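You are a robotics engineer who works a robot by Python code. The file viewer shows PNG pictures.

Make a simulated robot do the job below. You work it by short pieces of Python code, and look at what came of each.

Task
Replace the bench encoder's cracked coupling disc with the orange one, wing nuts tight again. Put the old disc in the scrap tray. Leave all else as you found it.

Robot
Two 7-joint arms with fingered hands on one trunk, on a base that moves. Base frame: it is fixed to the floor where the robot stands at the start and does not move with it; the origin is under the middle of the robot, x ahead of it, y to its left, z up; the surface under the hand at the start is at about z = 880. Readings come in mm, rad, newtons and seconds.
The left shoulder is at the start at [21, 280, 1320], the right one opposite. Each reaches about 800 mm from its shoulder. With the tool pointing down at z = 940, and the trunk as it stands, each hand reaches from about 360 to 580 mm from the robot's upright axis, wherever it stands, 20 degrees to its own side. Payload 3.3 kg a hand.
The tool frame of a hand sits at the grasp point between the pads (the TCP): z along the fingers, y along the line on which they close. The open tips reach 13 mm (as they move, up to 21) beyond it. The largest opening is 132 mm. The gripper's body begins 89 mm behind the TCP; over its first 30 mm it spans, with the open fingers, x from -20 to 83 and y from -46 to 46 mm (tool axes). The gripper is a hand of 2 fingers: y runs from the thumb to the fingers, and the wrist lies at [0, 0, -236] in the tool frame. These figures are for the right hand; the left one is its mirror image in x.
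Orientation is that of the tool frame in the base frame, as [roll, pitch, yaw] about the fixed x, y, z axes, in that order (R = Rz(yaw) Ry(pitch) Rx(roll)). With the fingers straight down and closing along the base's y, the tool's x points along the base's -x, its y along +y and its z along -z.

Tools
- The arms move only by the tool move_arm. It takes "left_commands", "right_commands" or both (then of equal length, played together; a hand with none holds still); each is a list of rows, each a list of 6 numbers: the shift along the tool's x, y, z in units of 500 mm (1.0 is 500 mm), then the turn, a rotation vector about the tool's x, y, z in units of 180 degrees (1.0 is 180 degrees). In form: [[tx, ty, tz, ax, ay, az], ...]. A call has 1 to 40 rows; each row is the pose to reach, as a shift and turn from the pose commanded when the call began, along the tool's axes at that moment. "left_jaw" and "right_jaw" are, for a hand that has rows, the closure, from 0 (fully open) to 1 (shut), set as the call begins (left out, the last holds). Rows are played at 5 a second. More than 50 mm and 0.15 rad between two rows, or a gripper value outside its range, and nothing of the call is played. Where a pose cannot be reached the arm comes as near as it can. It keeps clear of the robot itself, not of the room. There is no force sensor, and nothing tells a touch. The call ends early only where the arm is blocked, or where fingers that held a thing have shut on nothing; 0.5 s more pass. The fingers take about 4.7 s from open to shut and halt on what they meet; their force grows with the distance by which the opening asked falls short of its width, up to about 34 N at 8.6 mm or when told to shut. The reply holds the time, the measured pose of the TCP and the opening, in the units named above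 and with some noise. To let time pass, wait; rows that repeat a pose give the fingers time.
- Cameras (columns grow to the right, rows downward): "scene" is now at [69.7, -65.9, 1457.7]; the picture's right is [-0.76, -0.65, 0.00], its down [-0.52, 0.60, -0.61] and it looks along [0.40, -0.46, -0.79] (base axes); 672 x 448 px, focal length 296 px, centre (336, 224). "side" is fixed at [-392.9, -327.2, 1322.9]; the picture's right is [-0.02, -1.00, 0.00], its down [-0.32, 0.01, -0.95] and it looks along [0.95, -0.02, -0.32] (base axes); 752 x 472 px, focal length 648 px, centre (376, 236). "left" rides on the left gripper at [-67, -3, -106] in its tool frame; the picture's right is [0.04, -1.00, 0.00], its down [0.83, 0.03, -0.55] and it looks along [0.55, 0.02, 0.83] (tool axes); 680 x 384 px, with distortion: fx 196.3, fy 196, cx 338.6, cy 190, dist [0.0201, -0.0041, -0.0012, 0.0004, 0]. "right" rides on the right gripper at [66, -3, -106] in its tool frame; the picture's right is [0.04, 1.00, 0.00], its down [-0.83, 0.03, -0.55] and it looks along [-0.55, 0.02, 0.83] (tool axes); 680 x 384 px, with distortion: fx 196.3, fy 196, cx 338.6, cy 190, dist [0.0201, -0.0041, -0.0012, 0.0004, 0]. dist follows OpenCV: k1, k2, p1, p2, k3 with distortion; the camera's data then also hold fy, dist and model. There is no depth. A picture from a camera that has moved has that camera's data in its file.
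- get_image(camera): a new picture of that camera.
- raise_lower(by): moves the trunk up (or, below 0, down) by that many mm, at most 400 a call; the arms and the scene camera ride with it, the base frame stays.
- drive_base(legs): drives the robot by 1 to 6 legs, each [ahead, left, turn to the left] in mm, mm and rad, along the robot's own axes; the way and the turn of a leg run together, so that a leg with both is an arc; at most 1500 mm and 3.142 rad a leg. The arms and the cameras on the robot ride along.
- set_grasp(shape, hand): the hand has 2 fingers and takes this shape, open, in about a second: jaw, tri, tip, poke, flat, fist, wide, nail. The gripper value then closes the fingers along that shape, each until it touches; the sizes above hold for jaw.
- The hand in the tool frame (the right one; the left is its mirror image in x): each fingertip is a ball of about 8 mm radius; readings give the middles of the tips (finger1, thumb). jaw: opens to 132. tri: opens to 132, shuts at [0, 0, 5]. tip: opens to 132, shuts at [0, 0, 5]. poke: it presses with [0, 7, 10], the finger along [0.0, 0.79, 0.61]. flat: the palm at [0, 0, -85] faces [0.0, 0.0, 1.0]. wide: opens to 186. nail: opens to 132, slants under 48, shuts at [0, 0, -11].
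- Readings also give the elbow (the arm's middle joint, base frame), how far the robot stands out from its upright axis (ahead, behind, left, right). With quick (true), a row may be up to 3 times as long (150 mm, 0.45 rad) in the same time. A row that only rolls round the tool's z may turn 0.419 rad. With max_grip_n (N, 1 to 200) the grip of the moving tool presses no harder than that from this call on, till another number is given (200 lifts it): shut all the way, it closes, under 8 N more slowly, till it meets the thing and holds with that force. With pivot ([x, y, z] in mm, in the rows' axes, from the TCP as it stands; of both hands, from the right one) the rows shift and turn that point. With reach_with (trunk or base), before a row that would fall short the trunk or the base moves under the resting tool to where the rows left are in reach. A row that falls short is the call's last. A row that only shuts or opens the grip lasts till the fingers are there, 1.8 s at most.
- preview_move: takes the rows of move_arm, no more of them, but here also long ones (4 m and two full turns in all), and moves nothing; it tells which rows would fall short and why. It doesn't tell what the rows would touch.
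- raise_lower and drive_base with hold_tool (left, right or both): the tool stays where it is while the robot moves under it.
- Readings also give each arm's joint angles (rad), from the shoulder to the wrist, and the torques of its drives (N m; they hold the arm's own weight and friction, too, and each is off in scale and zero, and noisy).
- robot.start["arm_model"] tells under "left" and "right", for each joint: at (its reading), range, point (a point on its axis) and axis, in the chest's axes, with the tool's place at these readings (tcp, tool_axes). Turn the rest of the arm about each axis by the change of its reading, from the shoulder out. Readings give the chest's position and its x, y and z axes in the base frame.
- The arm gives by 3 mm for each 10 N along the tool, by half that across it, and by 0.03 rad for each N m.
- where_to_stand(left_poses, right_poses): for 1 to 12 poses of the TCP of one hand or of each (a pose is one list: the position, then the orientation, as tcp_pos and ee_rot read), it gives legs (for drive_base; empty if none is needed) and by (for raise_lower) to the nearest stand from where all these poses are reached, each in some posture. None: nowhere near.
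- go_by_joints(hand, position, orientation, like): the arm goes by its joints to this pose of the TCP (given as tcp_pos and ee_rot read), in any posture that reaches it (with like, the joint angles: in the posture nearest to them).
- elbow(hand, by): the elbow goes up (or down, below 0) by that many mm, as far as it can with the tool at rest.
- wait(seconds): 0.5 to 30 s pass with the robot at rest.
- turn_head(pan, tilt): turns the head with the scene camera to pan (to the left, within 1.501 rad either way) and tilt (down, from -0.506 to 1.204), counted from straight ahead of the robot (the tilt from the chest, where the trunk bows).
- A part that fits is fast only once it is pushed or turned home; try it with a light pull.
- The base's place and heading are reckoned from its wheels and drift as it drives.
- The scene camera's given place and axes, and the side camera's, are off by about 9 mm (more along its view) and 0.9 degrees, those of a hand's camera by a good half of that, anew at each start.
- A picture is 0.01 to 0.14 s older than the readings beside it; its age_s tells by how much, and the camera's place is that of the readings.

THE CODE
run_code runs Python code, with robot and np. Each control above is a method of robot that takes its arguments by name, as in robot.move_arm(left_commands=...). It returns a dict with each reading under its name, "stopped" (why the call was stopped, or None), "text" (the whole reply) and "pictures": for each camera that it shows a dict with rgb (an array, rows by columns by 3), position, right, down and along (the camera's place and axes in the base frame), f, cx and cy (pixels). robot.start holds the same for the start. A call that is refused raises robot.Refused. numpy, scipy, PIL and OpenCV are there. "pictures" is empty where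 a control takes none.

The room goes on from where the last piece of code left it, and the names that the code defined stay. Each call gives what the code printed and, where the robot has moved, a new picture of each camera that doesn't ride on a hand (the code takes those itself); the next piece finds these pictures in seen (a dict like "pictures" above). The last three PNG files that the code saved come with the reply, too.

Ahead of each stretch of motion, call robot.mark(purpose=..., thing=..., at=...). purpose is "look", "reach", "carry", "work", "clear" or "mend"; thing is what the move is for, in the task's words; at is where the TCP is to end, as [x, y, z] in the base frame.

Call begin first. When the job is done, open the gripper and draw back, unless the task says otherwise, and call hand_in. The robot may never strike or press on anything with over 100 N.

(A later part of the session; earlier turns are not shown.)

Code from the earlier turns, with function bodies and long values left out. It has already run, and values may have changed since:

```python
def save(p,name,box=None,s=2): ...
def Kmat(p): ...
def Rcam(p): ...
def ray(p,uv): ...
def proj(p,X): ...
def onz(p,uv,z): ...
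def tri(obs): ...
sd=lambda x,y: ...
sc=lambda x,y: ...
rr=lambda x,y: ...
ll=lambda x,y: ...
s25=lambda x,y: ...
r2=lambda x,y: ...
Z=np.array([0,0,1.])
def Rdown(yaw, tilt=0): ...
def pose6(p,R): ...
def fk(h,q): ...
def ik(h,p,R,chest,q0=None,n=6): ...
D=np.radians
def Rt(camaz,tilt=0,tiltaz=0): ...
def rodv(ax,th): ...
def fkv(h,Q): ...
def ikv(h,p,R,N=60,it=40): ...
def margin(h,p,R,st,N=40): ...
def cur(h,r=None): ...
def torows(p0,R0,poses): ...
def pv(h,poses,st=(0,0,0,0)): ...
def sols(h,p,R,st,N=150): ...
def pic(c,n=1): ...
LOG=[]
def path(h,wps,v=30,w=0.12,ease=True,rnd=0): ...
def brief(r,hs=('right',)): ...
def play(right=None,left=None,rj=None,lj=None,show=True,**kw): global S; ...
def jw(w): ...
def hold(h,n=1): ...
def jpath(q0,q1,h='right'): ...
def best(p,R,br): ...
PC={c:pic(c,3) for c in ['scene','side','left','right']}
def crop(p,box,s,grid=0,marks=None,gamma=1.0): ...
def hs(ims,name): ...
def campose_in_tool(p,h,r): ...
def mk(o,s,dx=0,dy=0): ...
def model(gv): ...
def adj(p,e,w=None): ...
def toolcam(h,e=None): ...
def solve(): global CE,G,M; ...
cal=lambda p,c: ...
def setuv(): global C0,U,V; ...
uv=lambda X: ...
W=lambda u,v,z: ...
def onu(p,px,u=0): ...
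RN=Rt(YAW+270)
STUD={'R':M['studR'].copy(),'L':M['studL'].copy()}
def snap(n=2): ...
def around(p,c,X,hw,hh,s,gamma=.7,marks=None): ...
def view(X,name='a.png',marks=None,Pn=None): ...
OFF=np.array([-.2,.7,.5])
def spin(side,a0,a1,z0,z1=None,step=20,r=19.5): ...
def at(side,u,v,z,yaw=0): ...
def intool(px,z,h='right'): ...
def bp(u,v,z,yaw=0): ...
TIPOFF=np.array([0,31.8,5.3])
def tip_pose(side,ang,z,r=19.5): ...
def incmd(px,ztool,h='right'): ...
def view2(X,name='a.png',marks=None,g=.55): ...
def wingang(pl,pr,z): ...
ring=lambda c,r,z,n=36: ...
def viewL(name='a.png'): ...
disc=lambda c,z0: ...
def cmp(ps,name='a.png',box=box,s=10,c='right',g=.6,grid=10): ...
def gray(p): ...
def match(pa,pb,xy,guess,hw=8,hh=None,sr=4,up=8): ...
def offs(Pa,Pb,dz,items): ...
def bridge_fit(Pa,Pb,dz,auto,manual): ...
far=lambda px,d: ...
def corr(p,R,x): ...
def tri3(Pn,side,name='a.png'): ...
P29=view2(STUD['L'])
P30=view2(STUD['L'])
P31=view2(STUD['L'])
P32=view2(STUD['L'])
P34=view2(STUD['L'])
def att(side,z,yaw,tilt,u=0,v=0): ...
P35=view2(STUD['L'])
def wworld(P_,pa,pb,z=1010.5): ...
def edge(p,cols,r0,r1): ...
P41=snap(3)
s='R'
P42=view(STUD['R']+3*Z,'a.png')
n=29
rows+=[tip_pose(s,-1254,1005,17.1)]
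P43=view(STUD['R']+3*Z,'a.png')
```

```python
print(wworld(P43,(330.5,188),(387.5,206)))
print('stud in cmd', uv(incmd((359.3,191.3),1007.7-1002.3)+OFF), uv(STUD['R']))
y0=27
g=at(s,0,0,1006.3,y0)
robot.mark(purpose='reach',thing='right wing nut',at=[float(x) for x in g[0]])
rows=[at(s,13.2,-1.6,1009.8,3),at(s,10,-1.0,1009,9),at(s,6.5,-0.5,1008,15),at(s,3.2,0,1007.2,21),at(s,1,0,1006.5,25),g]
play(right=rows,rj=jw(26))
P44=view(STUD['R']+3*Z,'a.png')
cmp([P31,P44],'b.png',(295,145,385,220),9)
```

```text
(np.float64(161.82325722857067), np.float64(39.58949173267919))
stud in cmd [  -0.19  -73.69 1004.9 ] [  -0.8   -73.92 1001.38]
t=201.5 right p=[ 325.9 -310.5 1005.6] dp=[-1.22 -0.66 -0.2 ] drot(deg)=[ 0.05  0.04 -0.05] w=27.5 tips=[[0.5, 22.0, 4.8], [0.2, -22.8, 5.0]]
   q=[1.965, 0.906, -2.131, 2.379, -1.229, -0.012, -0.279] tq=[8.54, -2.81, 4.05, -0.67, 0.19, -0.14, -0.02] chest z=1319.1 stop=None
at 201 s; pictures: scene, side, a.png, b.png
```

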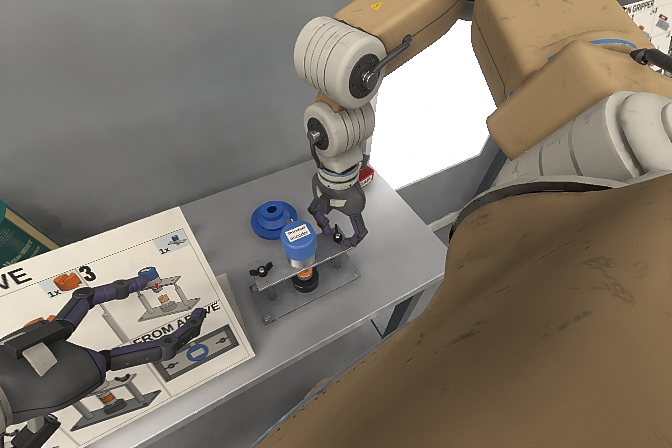

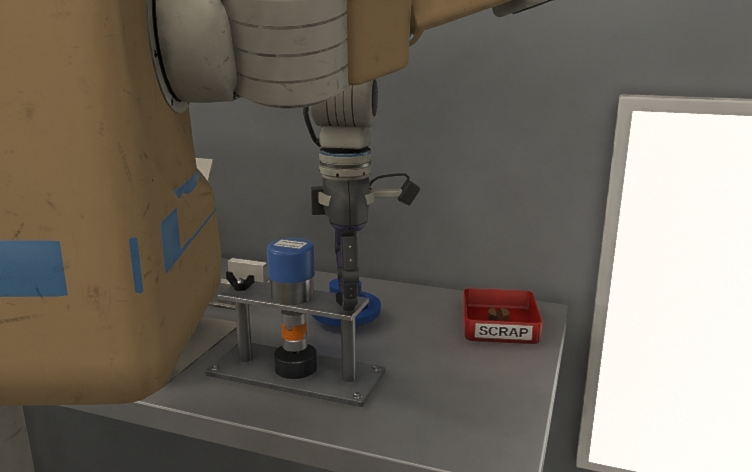

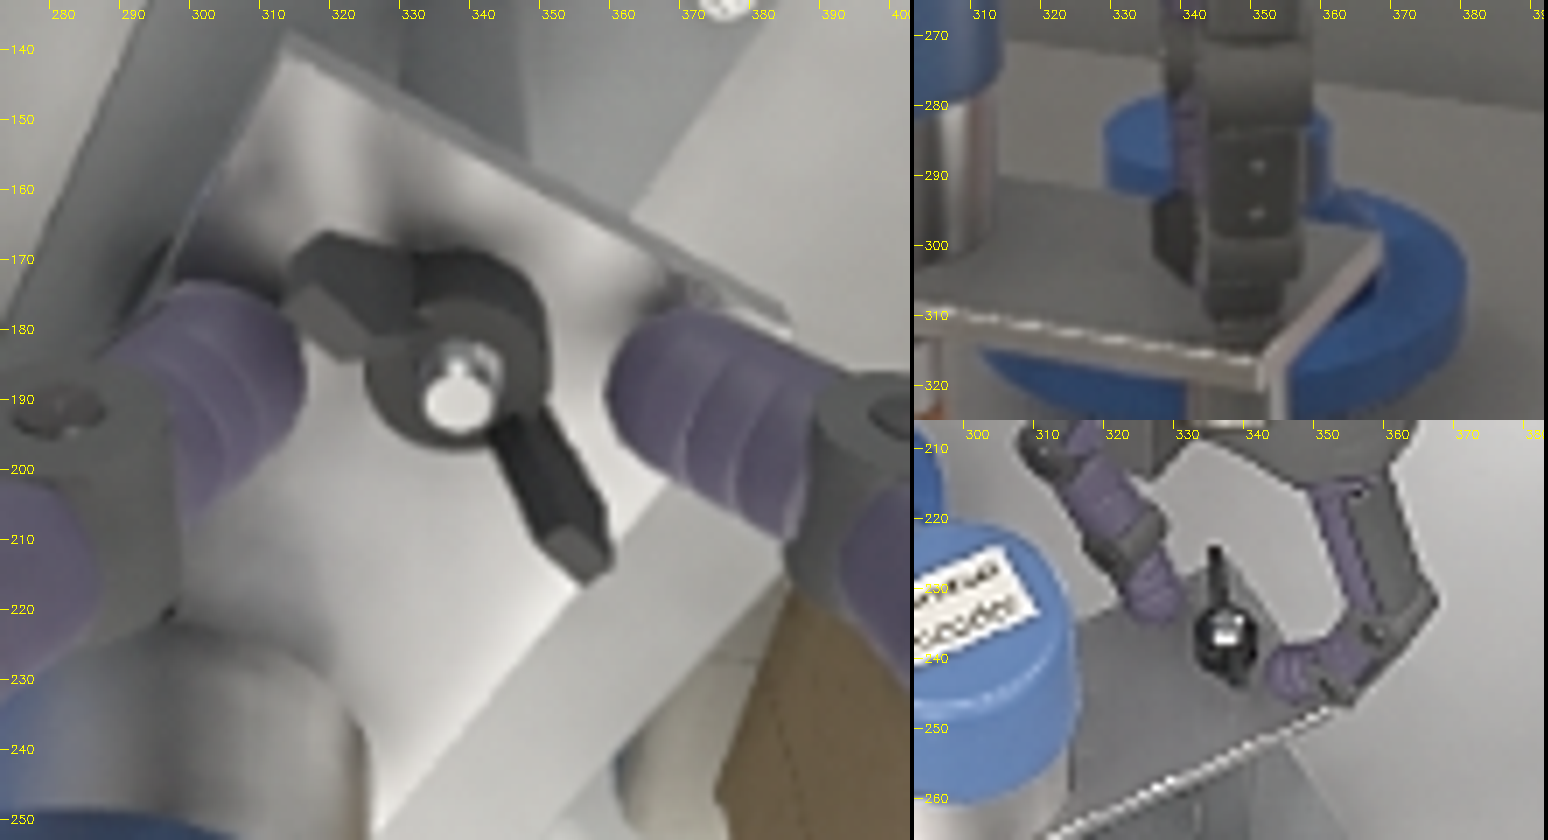

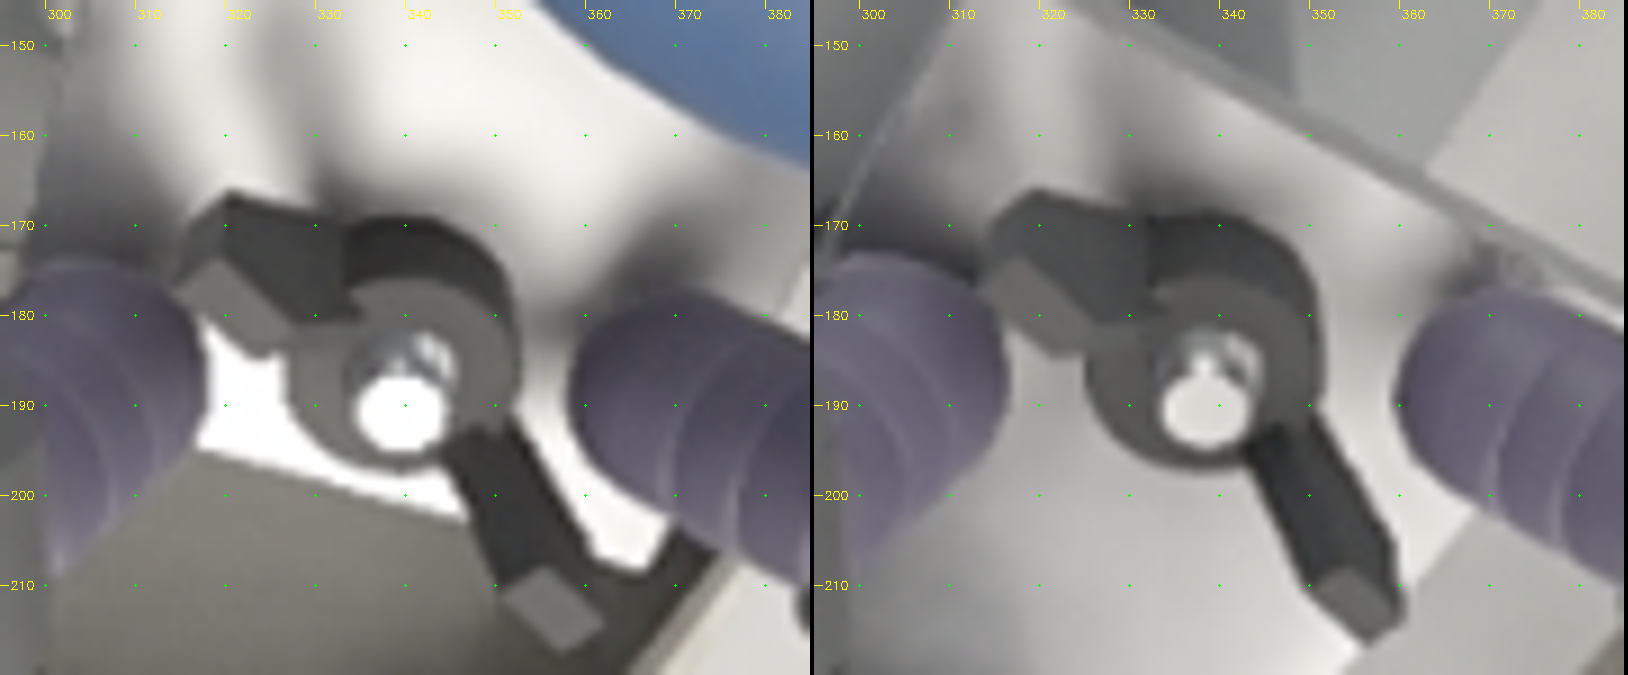

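```python
c=incmd((338.4,190.6),3.5)+OFF
print(uv(c),uv(STUD['R']),intool((338.4,190.6),3.5),intool((339.6,190.8),3.5))
STUD['R'][:2]=c[:2]
robot.mark(purpose='work',thing='right wing nut',at=[float(x) for x in at(s,0,0,1006.2,-20)[0]])
rows=[at(s,0,0,1006.3,27)]*4+[at(s,0,0,1006.3,y) for y in (23,16,8,0,-7,-13,-18)]
play(right=rows,rj=jw(4),max_grip_n=34)
P45=view(STUD['R']+3*Z,'a.png')
cmp([P32,P45],'b.png',(295,145,385,220),9)
for i in (57,58,59,60,61): print(i,LOG[i][1]['right_joint torques'],np.round(LOG[i][0]['right'][1].as_euler('xyz',degrees=True)-[0,0,-110.55],1))
```

```text
[  -1.39  -73.28 1002.8 ] [  -0.8   -73.92 1001.38] [-0.83  0.23  3.5 ] [-0.95  1.02  3.5 ]
t=204.7 right p=[ 328.1 -309.3 1005.2] dp=[ 1.31 -0.26 -0.6 ] drot(deg)=[ 0.17 -0.16  0.6 ] w=14.3 tips=[[-0.2, 12.9, 4.3], [0.4, -12.0, 2.8]]
   q=[1.953, 0.906, -2.121, 2.375, -1.23, -0.019, 0.492] tq=[7.25, -1.94, 2.97, 1.04, -0.54, 1.42, 0.33] chest z=1320.6 stop=None
57 [11.39, -0.02, 4.3, -0.46, -0.31, 0.65, 0.07] [-180.    0.   -6.]
58 [11.57, -0.4, 5.9, -1.42, 0.95, 0.05, 0.17] [-180.    0.  -28.]
59 [10.98, -0.77, 6.23, -1.68, 1.62, -0.07, 0.26] [-180.    0.  -40.]
60 [11.86, -0.5, 6.7, -2.03, 1.38, -0.06, 0.49] [-180.   -7.  -58.]
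61 [12.06, -0.22, 6.61, -2.1, 1.15, -0.32, 0.63] [-180.   -9.  -64.]
at 205 s; pictures: scene, side, a.png, b.png
```

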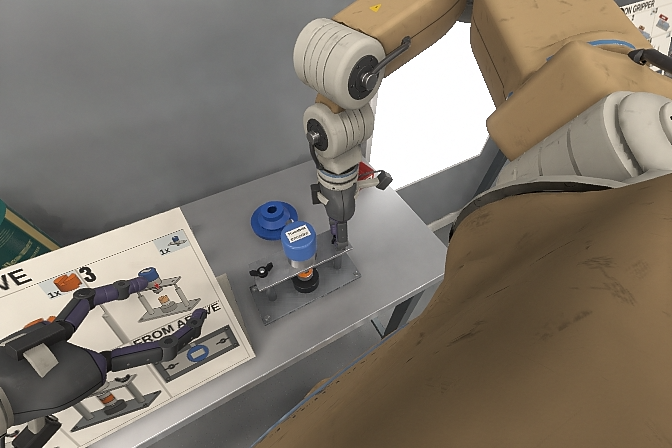

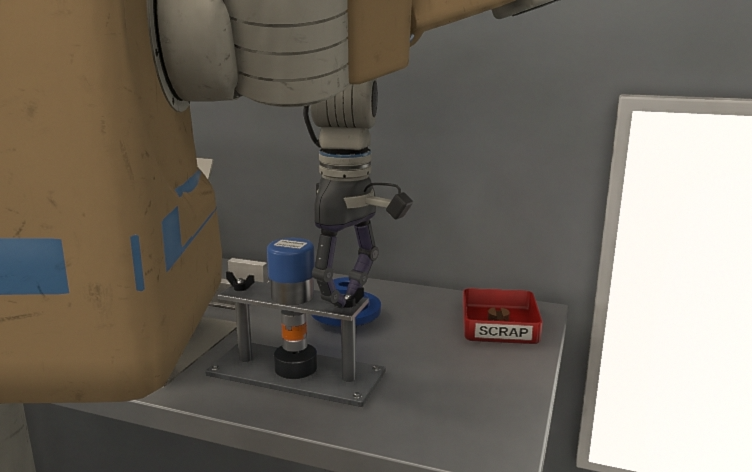

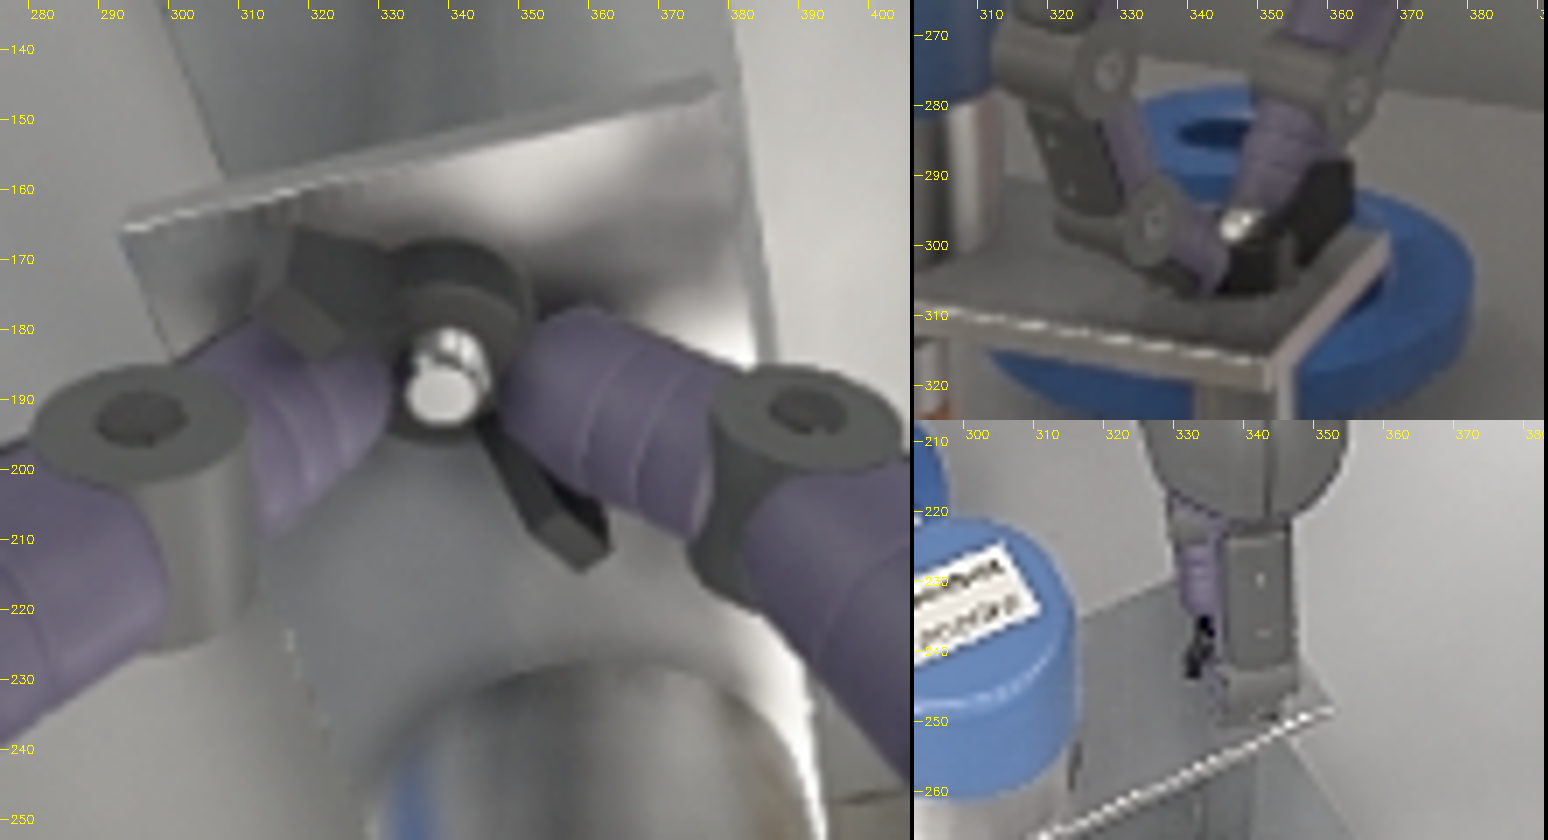

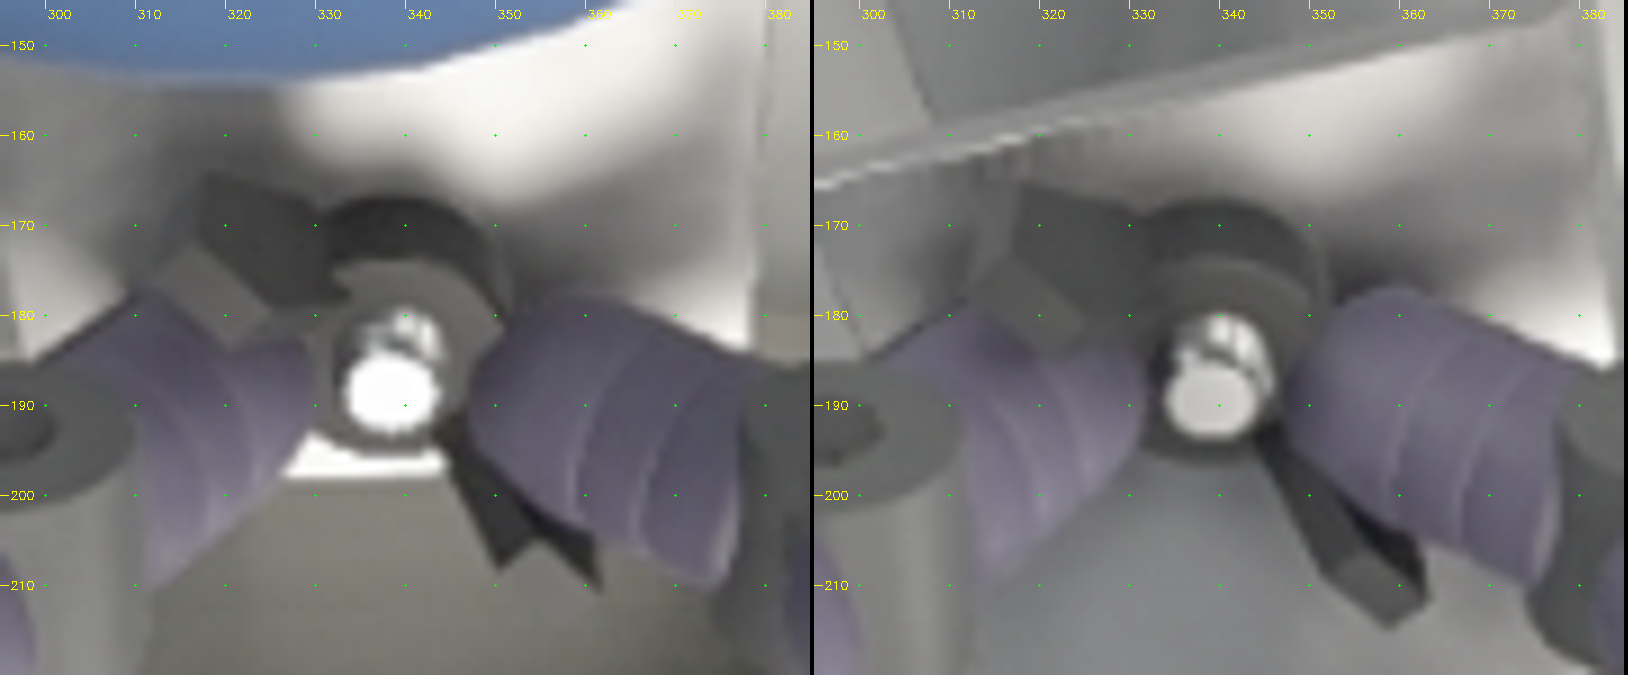

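```python
print('wing',wworld(P45,(314.3,175.3),(361,213)), 'stud',intool((339,189.3),3.0))
robot.mark(purpose='work',thing='right wing nut',at=[float(x) for x in at(s,0,0,1006.2,-40)[0]])
rows=[at(s,0.3,0,1006.2,-23),at(s,0.5,0,1006.1,-29),at(s,0.6,0,1006,-35),att(s,1006,-40,0.7,0.6,0)]
play(right=rows)
P46=view(STUD['R']+3*Z,'a.png')
cmp([P34,P46],'b.png',(295,145,385,220),9)
hs([crop(P46['side'],(255,190,425,320),6,20,gamma=.6),crop(P46['scene'],(275,170,385,280),7,20,gamma=.7)],'c.png')
```

```text
wing (np.float64(120.73652957030308), np.float64(39.363657863560015)) stud [0.53 0.56 3.  ]
t=205.8 right p=[ 326.7 -311.8 1004.1] dp=[-0.61 -2.53 -1.4 ] drot(deg)=[-0.09  0.23  0.89] w=14.6 tips=[[-0.2, 12.9, 4.3], [-0.5, -13.5, 3.8]]
   q=[1.939, 0.918, -2.101, 2.384, -1.246, -0.028, 0.874] tq=[8.07, -2.12, 5.15, -0.28, 1.34, 0.57, 0.45] chest z=1319.9 stop=None
at 206 s; pictures: scene, side, a.png, b.png, c.png
```

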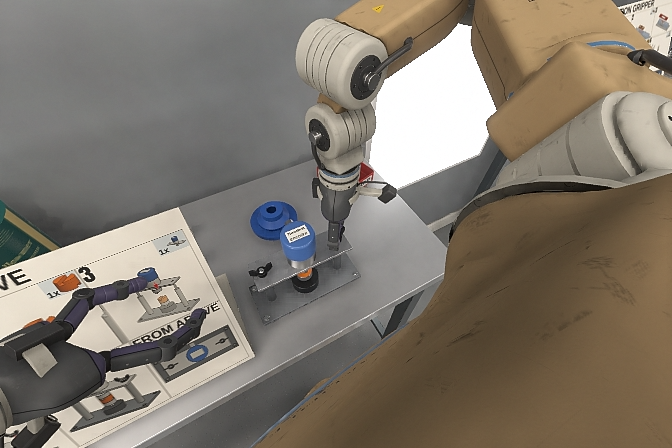

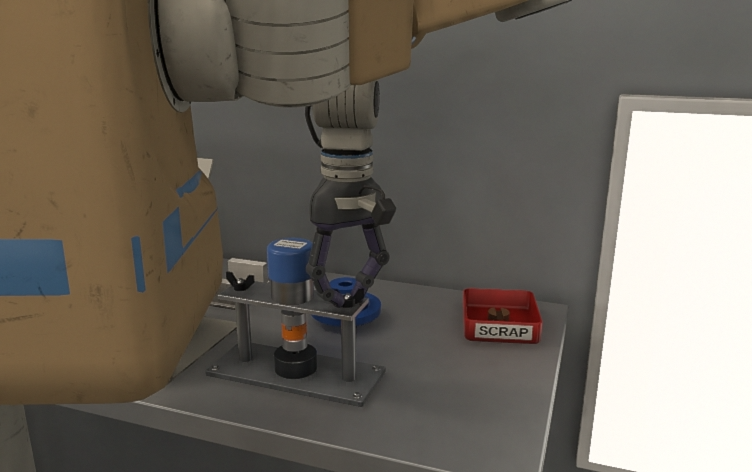

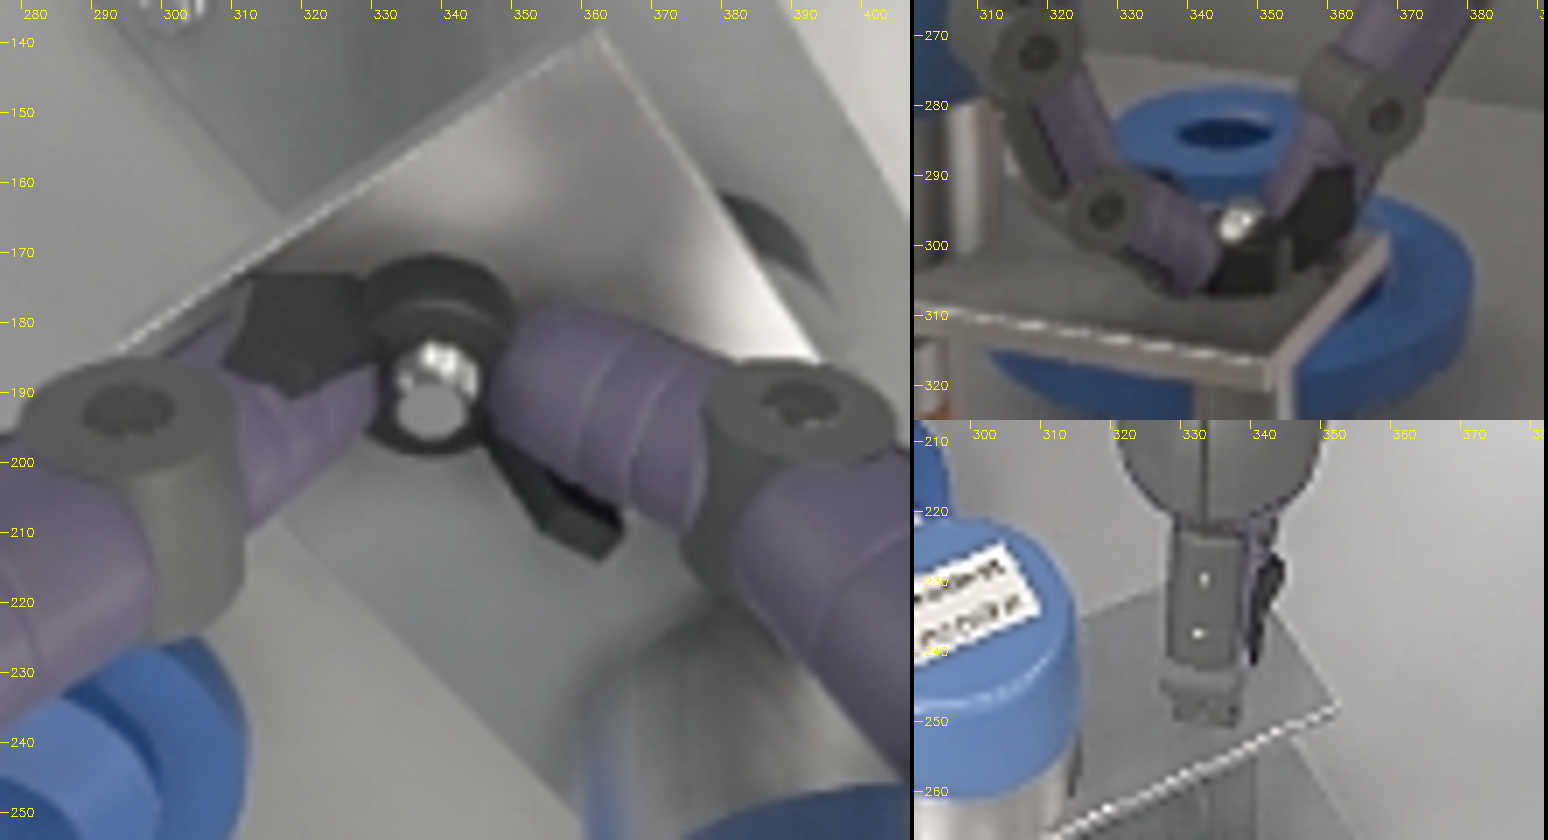

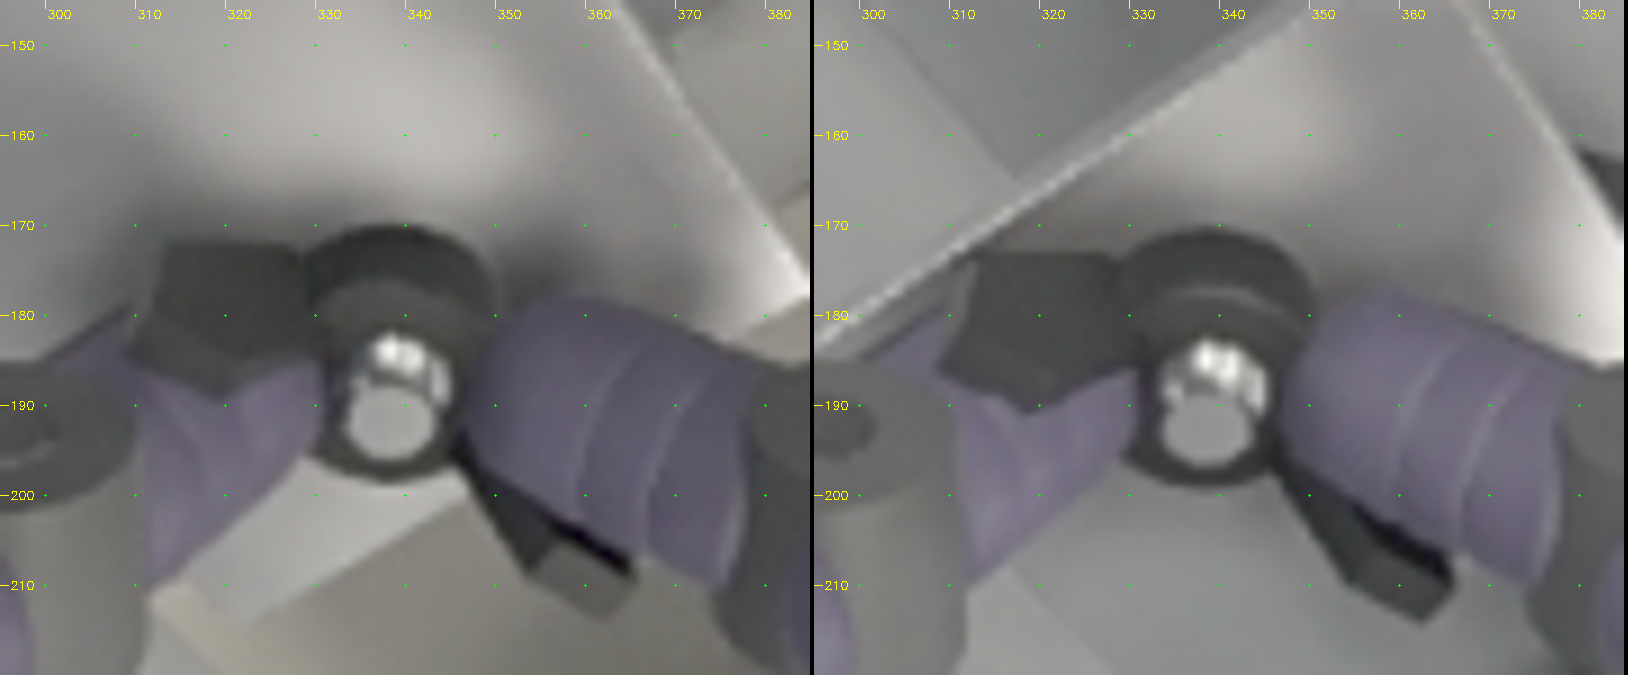

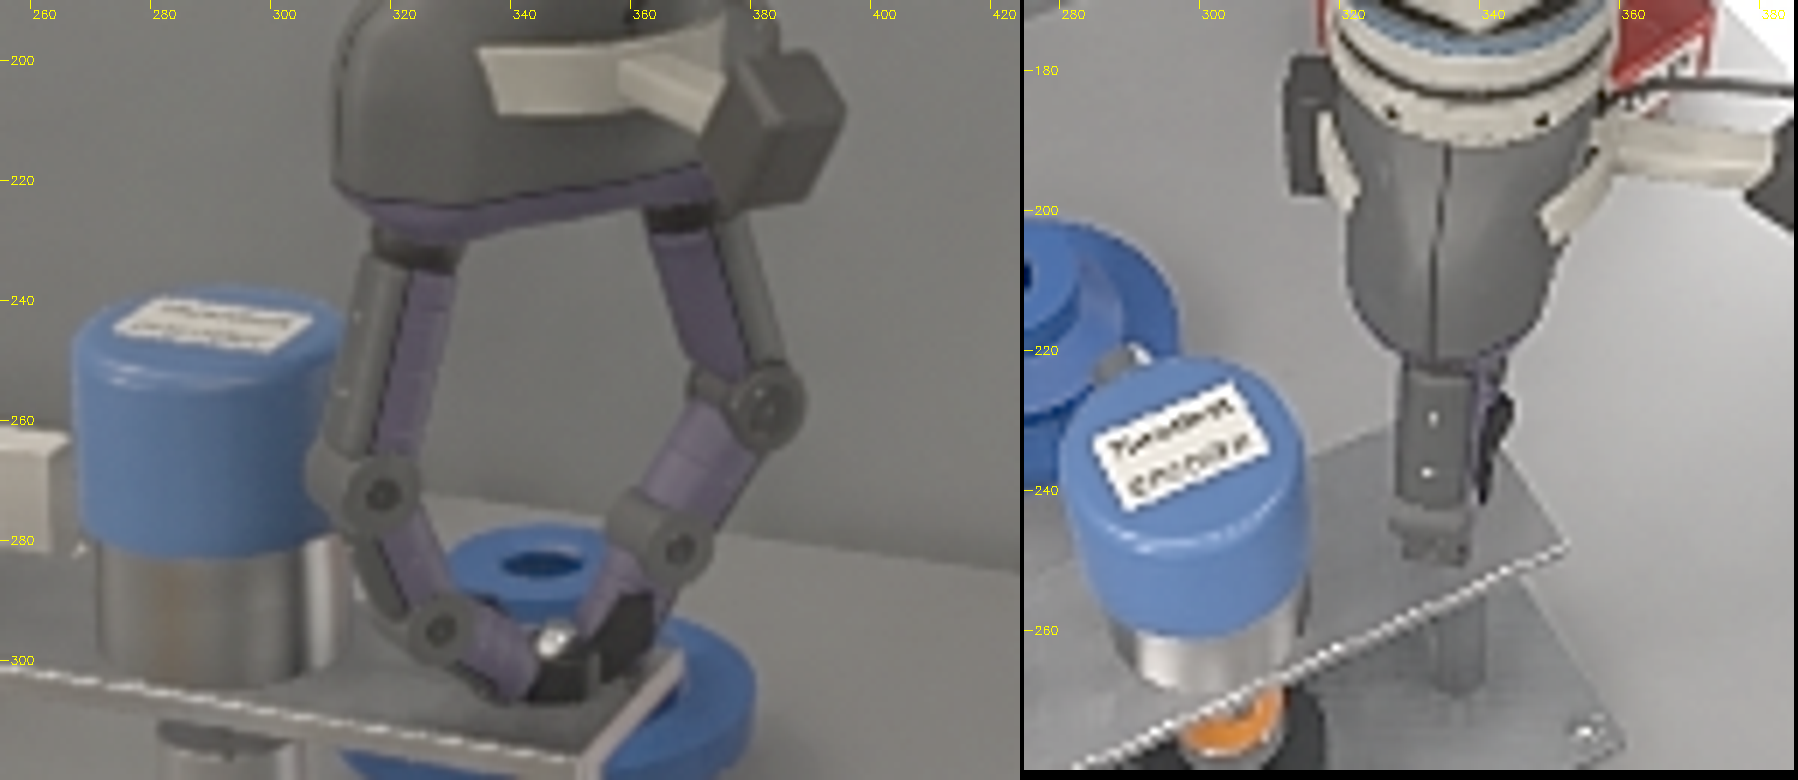

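```python
print('wing',wworld(P46,(310,183),(364.3,212)))
def knuck(pose):
    p,R=pose; out=[]
    for sx in(-10,10):
        for sy in(-52,52):
            out.append(np.linalg.norm(uv(p+OFF+R.apply([sx,sy,-37.]))[:2]-uv((STUD['R']+STUD['L'])/2)[:2]))
    return round(min(out),1)
seq=[(-43,1.7),(-47,3.2),(-51,4.7),(-55,6.2),(-58,7.3)]
print([knuck(att('R',1006,y,t)) for y,t in seq+[(-62,8.4),(-64,9)]],[knuck(att('L',1006,y,t)) for y,t in seq+[(-62,8.4),(-64,9)]])
rows=[att(s,1006.2,y,t,0.5,0) for y,t in seq]
robot.mark(purpose='work',thing='right wing nut',at=[float(x) for x in rows[-1][0]])
play(right=rows)
P47=view(STUD['R']+3*Z,'a.png')
cmp([P35,P47],'b.png',(295,145,385,220),9)
hs([crop(P47['side'],(255,190,425,320),6,20,gamma=.6),crop(P47['scene'],(275,170,385,280),7,20,gamma=.7)],'c.png')
```

```text
wing (np.float64(109.92974280925634), np.float64(39.528441090618166))
[np.float64(46.6), np.float64(44.0), np.float64(41.5), np.float64(39.1), np.float64(37.3), np.float64(34.8), np.float64(33.6)] [np.float64(46.6), np.float64(44.0), np.float64(41.5), np.float64(39.1), np.float64(37.3), np.float64(34.8), np.float64(33.6)]
t=207.1 right p=[ 326.2 -312.  1004.4] dp=[-0.56 -2.68 -1.27] drot(deg)=[-0.44  0.28  1.43] w=14.6 tips=[[-0.2, 12.9, 4.3], [-0.5, -13.5, 3.8]]
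   q=[1.963, 0.972, -2.135, 2.501, -1.222, -0.178, 1.23] tq=[8.24, -1.88, 4.84, -0.19, 1.67, 0.22, 0.7] chest z=1318.5 stop=None
at 207 s; pictures: scene, side, a.png, b.png, c.png
```

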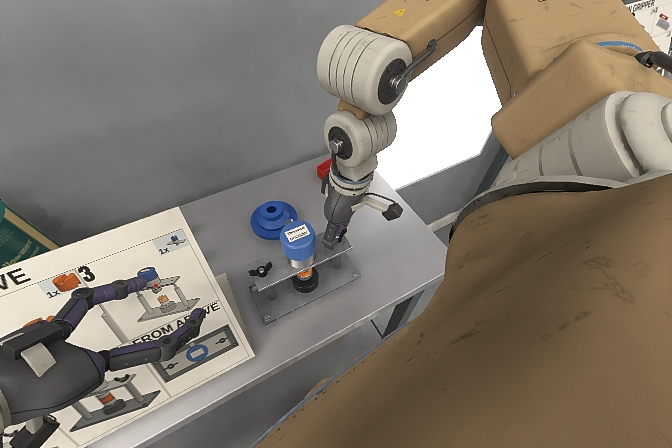

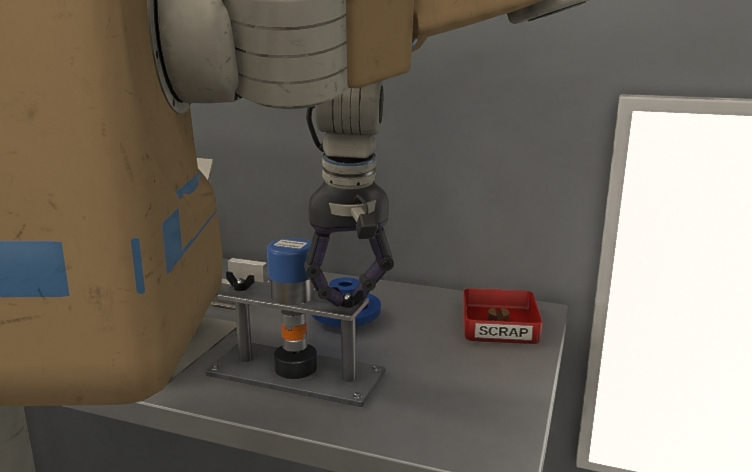

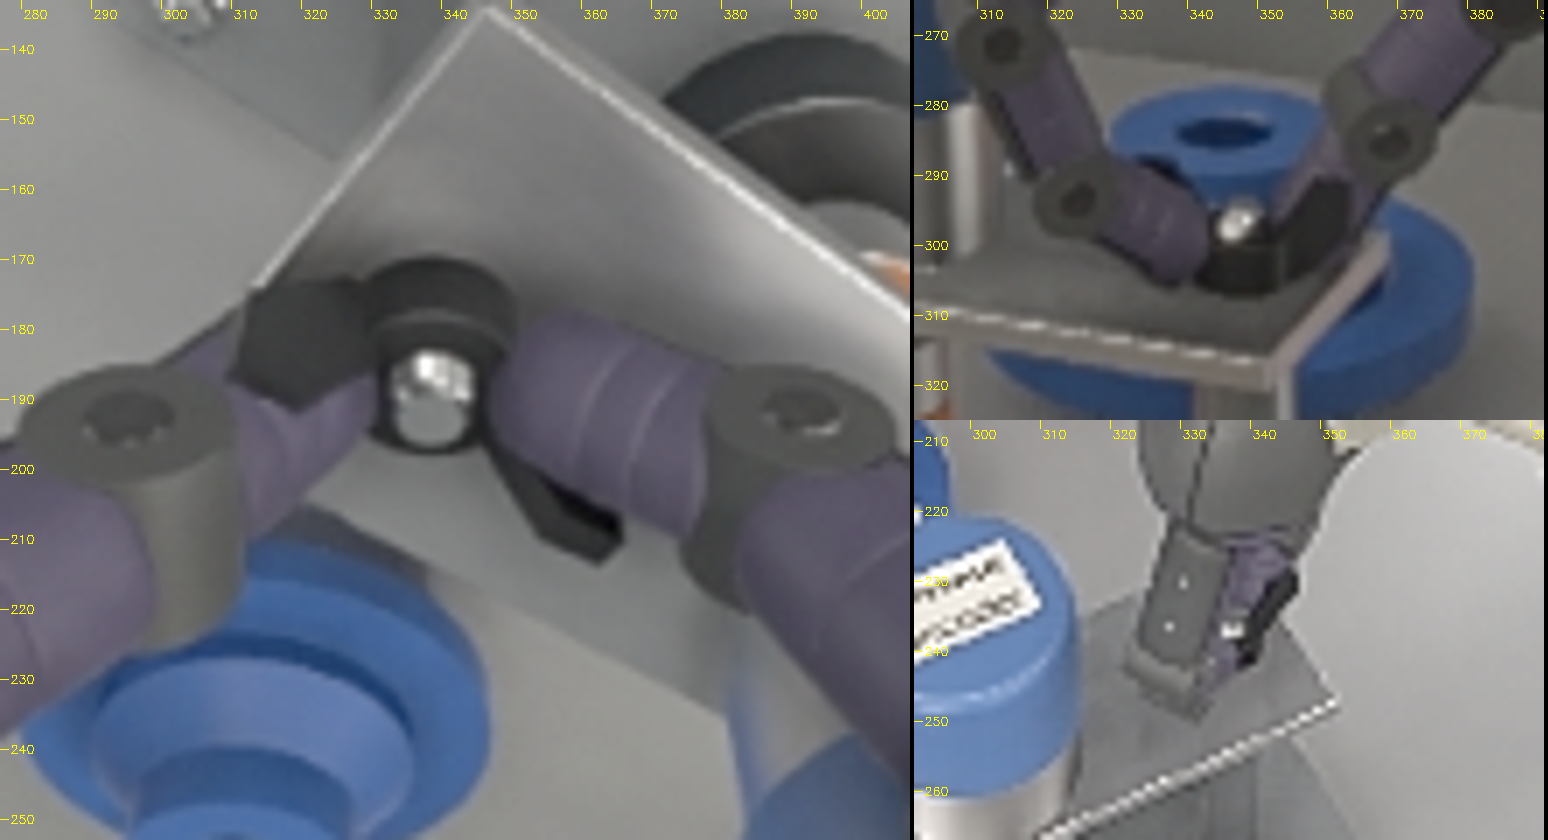

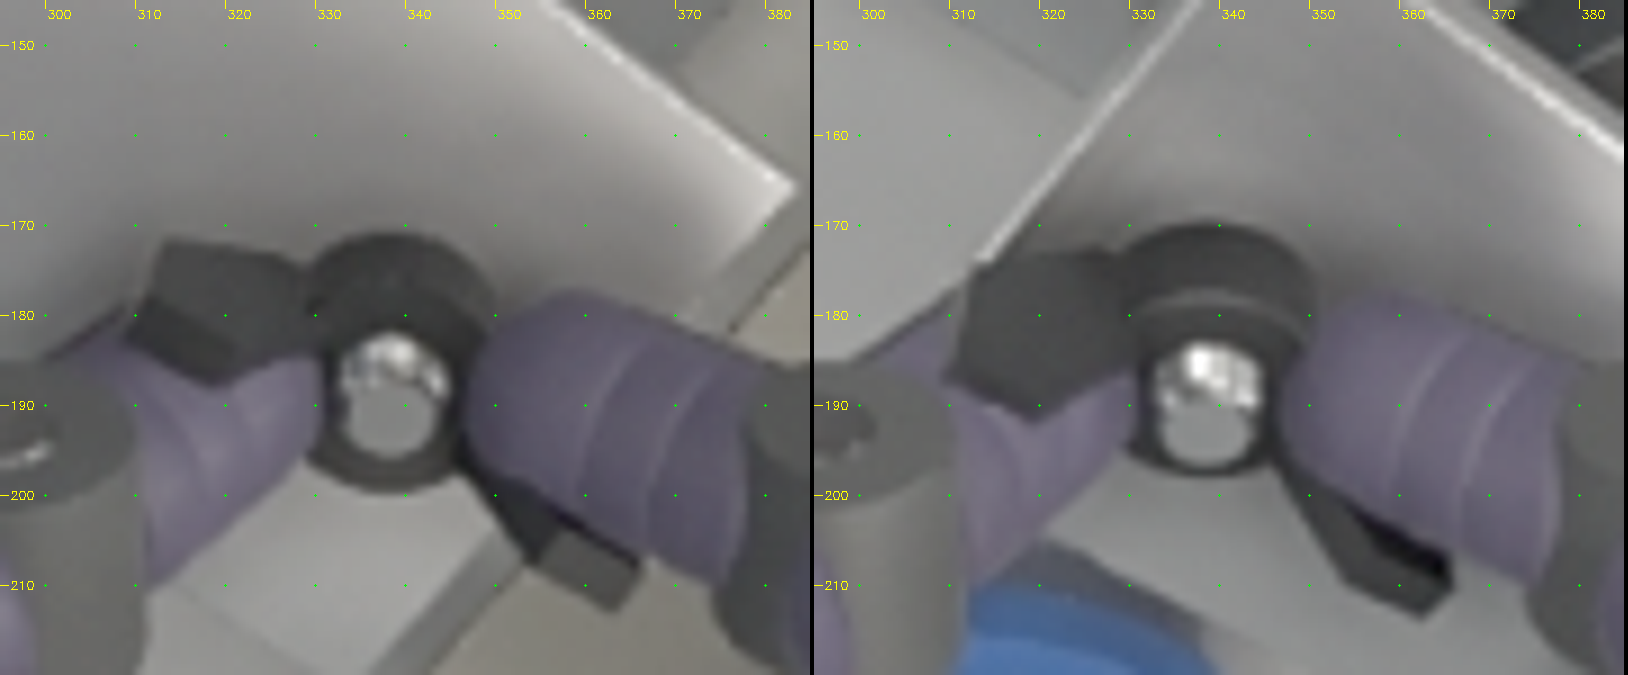

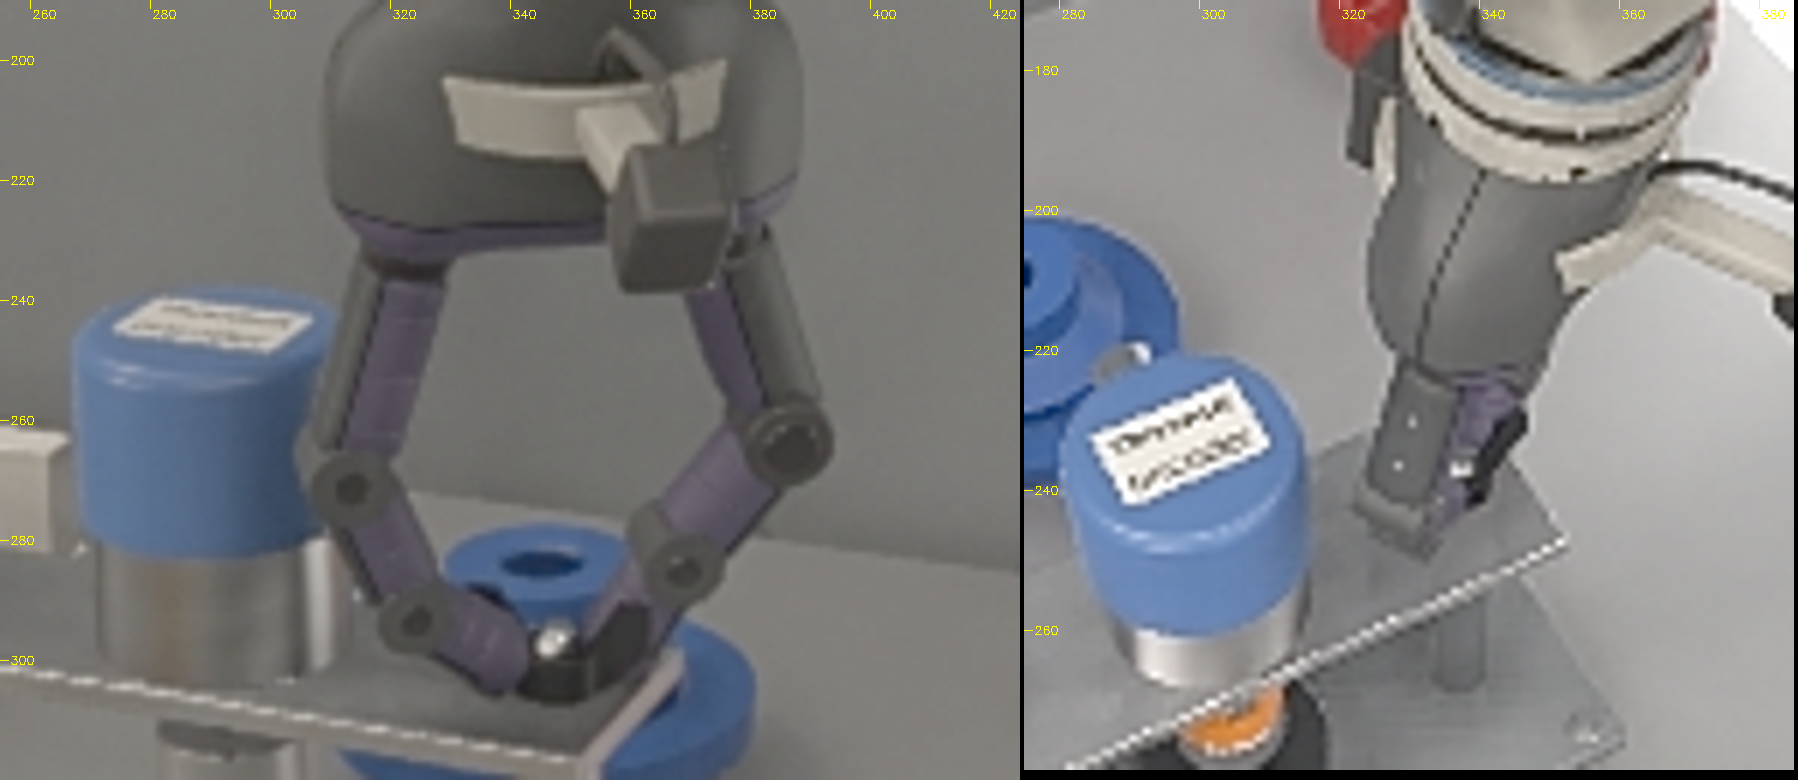

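```python
print('wing',wworld(P47,(310.3,184.3),(364.3,211.7)))
print('edge now',edge(P47['side'],range(345,351),304,311).round(2),' start',edge(PC['side'],range(345,351),304,311).round(2))
hs([crop(PC['side'],(322,275,372,315),14,5,gamma=.6),crop(P47['side'],(322,275,372,315),14,5,gamma=.6)],'a.png')
ims=[]
for nm in ('PC','PD','PE','PF'):
    P_=globals()[nm]
    if 'right' in P_:
        try: ims.append(around(P_['right'],'right',STUD['R']+3*Z,45,45,5,gamma=.6)); print(nm)
        except Exception as e: print(nm,e)
hs(ims,'b.png')
for i,(c,S_) in enumerate(LOG[:16]): print(i,S_['time_s'],np.round(uv(c['right'][0]),1),round(c['right'][1].as_euler('xyz',degrees=True)[2]+110.55,1),S_['right_width'],S_['right_joint torques'][-1])
```

```text
wing (np.float64(91.62806520451821), np.float64(39.981301659729404))
edge now [307.57 307.88 307.71 307.8  307.62 307.85]  start [307.49 307.59 307.51 307.53 307.91 307.5 ]
PC
PD
PE
PF
0 5.4 [  36.8 -135.2 1157.2] 290.6 132.0 -0.06
1 14.2 [   6.7  -71.  1045. ] 0.6 36.0 0.0
2 15.7 [  12.7  -87.5 1010.3] 0.0 44.1 -0.06
3 17.4 [  29.5  -94.5 1009.8] 0.0 46.0 -0.03
4 22.2 [  20.1  -92.3 1010.8] 0.0 45.2 -0.02
5 28.9 [  20.1  -92.3 1012.3] 0.0 46.8 -0.13
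6 38.1 [  20.4  -91.9 1015.3] 0.0 43.6 -0.01
7 39.7 [  47.4  -84.2 1014.8] 0.0 43.6 -0.08
8 41.4 [  -0.1  -75.2 1015.5] 0.0 51.8 -0.01
9 42.8 [  -0.1  -75.2 1015.5] -4.0 35.3 -0.05
10 44.2 [  -0.1  -75.2 1029.5] -4.0 34.7 -0.07
11 46.8 [   0.4 -190.6  901. ] 0.0 34.7 -0.02
12 47.6 [   0.4 -190.6  899.8] 0.0 42.4 -0.02
13 51.9 [  15.2   62.1 1024.8] 0.0 47.0 -0.1
14 58.4 [  14.6   86.2 1010.9] 0.0 51.1 -0.1
15 64.5 [  13.6   78.1 1013.1] 0.0 50.6 -0.13
at 207 s; pictures: a.png, b.png
```

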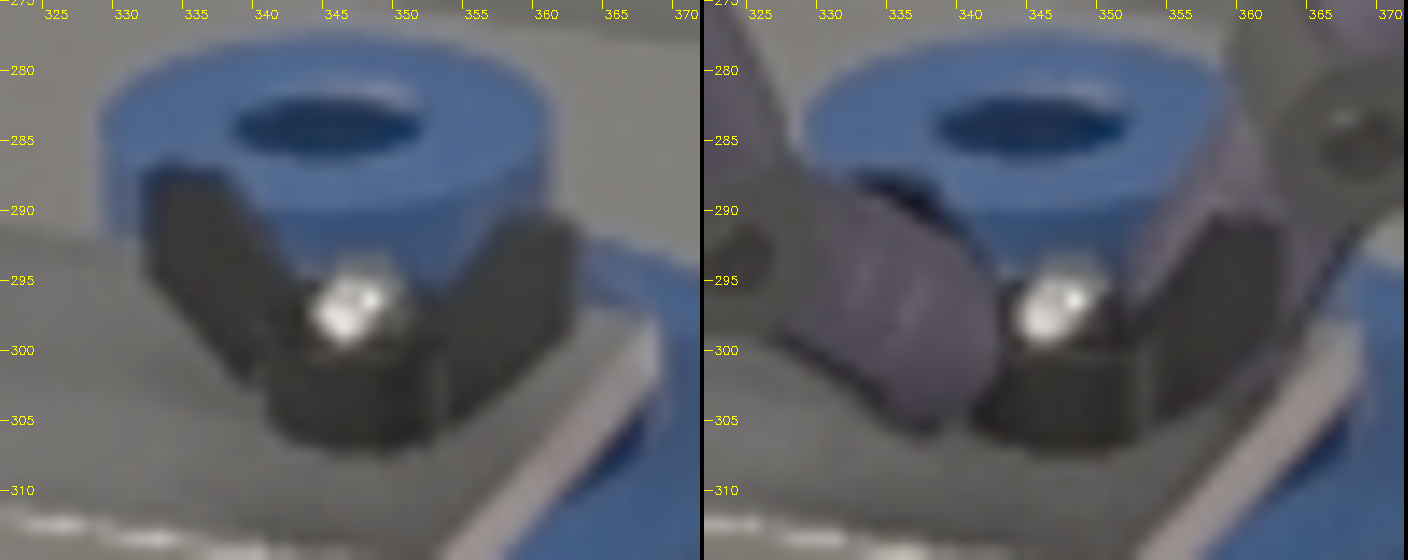

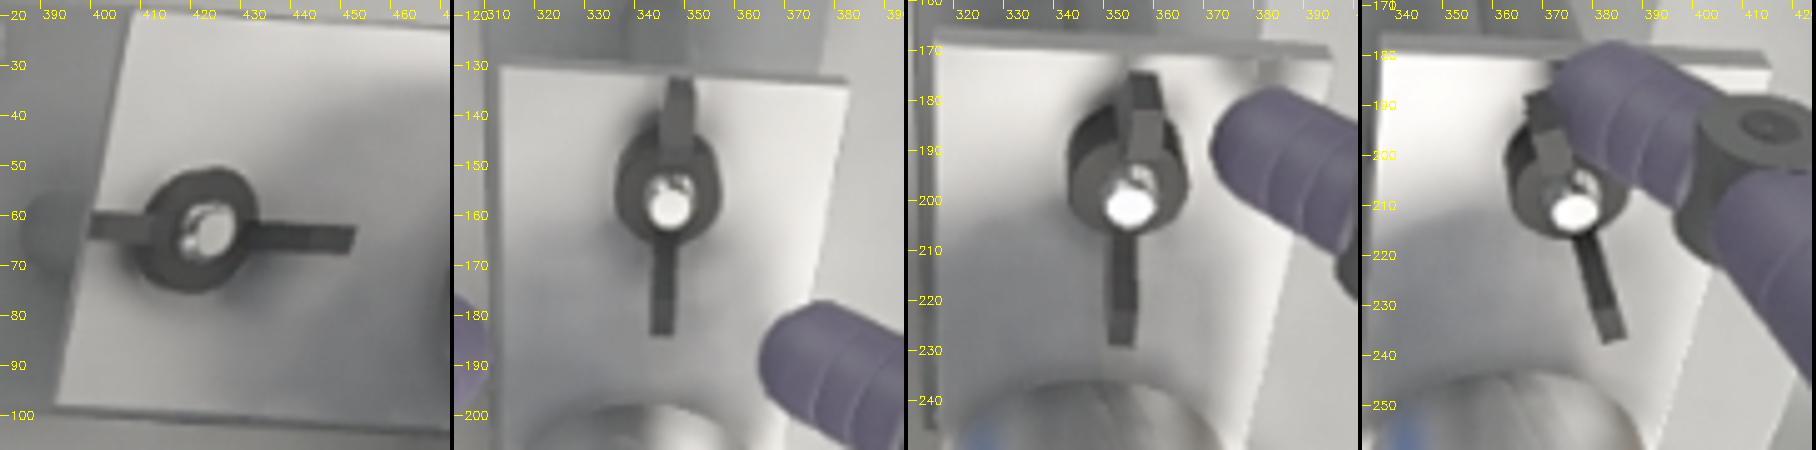

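```python
rows=[att(s,1006.2,-60.5,8,0.5,0),att(s,1006.2,-62.5,8.6,0.5,0)]
robot.mark(purpose='work',thing='right wing nut',at=[float(x) for x in rows[-1][0]])
play(right=rows)
P48=snap(2)
rows=[att(s,1006.2,-61,8.6,0.5,0)]*4+[att(s,z,y,t,0.5,0) for z,y,t in ((1008.5,-58,8),(1014.5,-53,6.5),(1024,-46,5),(1036,-38,3.5))]
robot.mark(purpose='clear',thing='right wing nut',at=[float(x) for x in rows[-1][0]])
play(right=rows,rj=jw(22))
P49=view(STUD['R']+3*Z,'a.png')
cmp([P47,P48],'b.png',(295,145,385,220),9)
hs([crop(PC['side'],(322,275,372,315),14,5,gamma=.6),crop(P49['side'],(322,275,372,315),14,5,gamma=.6)],'c.png')
```

```text
t=207.9 right p=[ 326.4 -311.7 1005.2] dp=[-0.27 -2.41 -0.46] drot(deg)=[-0.44  0.06  1.44] w=14.6 tips=[[-0.2, 12.9, 4.3], [-0.5, -13.5, 3.8]]
   q=[2.049, 0.925, -2.271, 2.52, -1.138, -0.227, 1.328] tq=[9.45, -1.94, 5.16, -1.49, 1.39, -0.21, 0.77] chest z=1319.0 stop=None
t=210.0 right p=[ 326.  -308.6 1034.4] dp=[-1.05  0.74 -1.09] drot(deg)=[ 0.18 -0.22 -0.02] w=21.3 tips=[[-0.1, 18.7, 4.5], [-0.1, -19.3, 4.3]]
   q=[2.117, 0.965, -2.159, 2.466, -1.215, 0.033, 0.878] tq=[7.86, -3.73, 4.23, -1.56, 0.09, -0.13, 0.02] chest z=1318.6 stop=None
at 210 s; pictures: scene, side, a.png, b.png, c.png
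```

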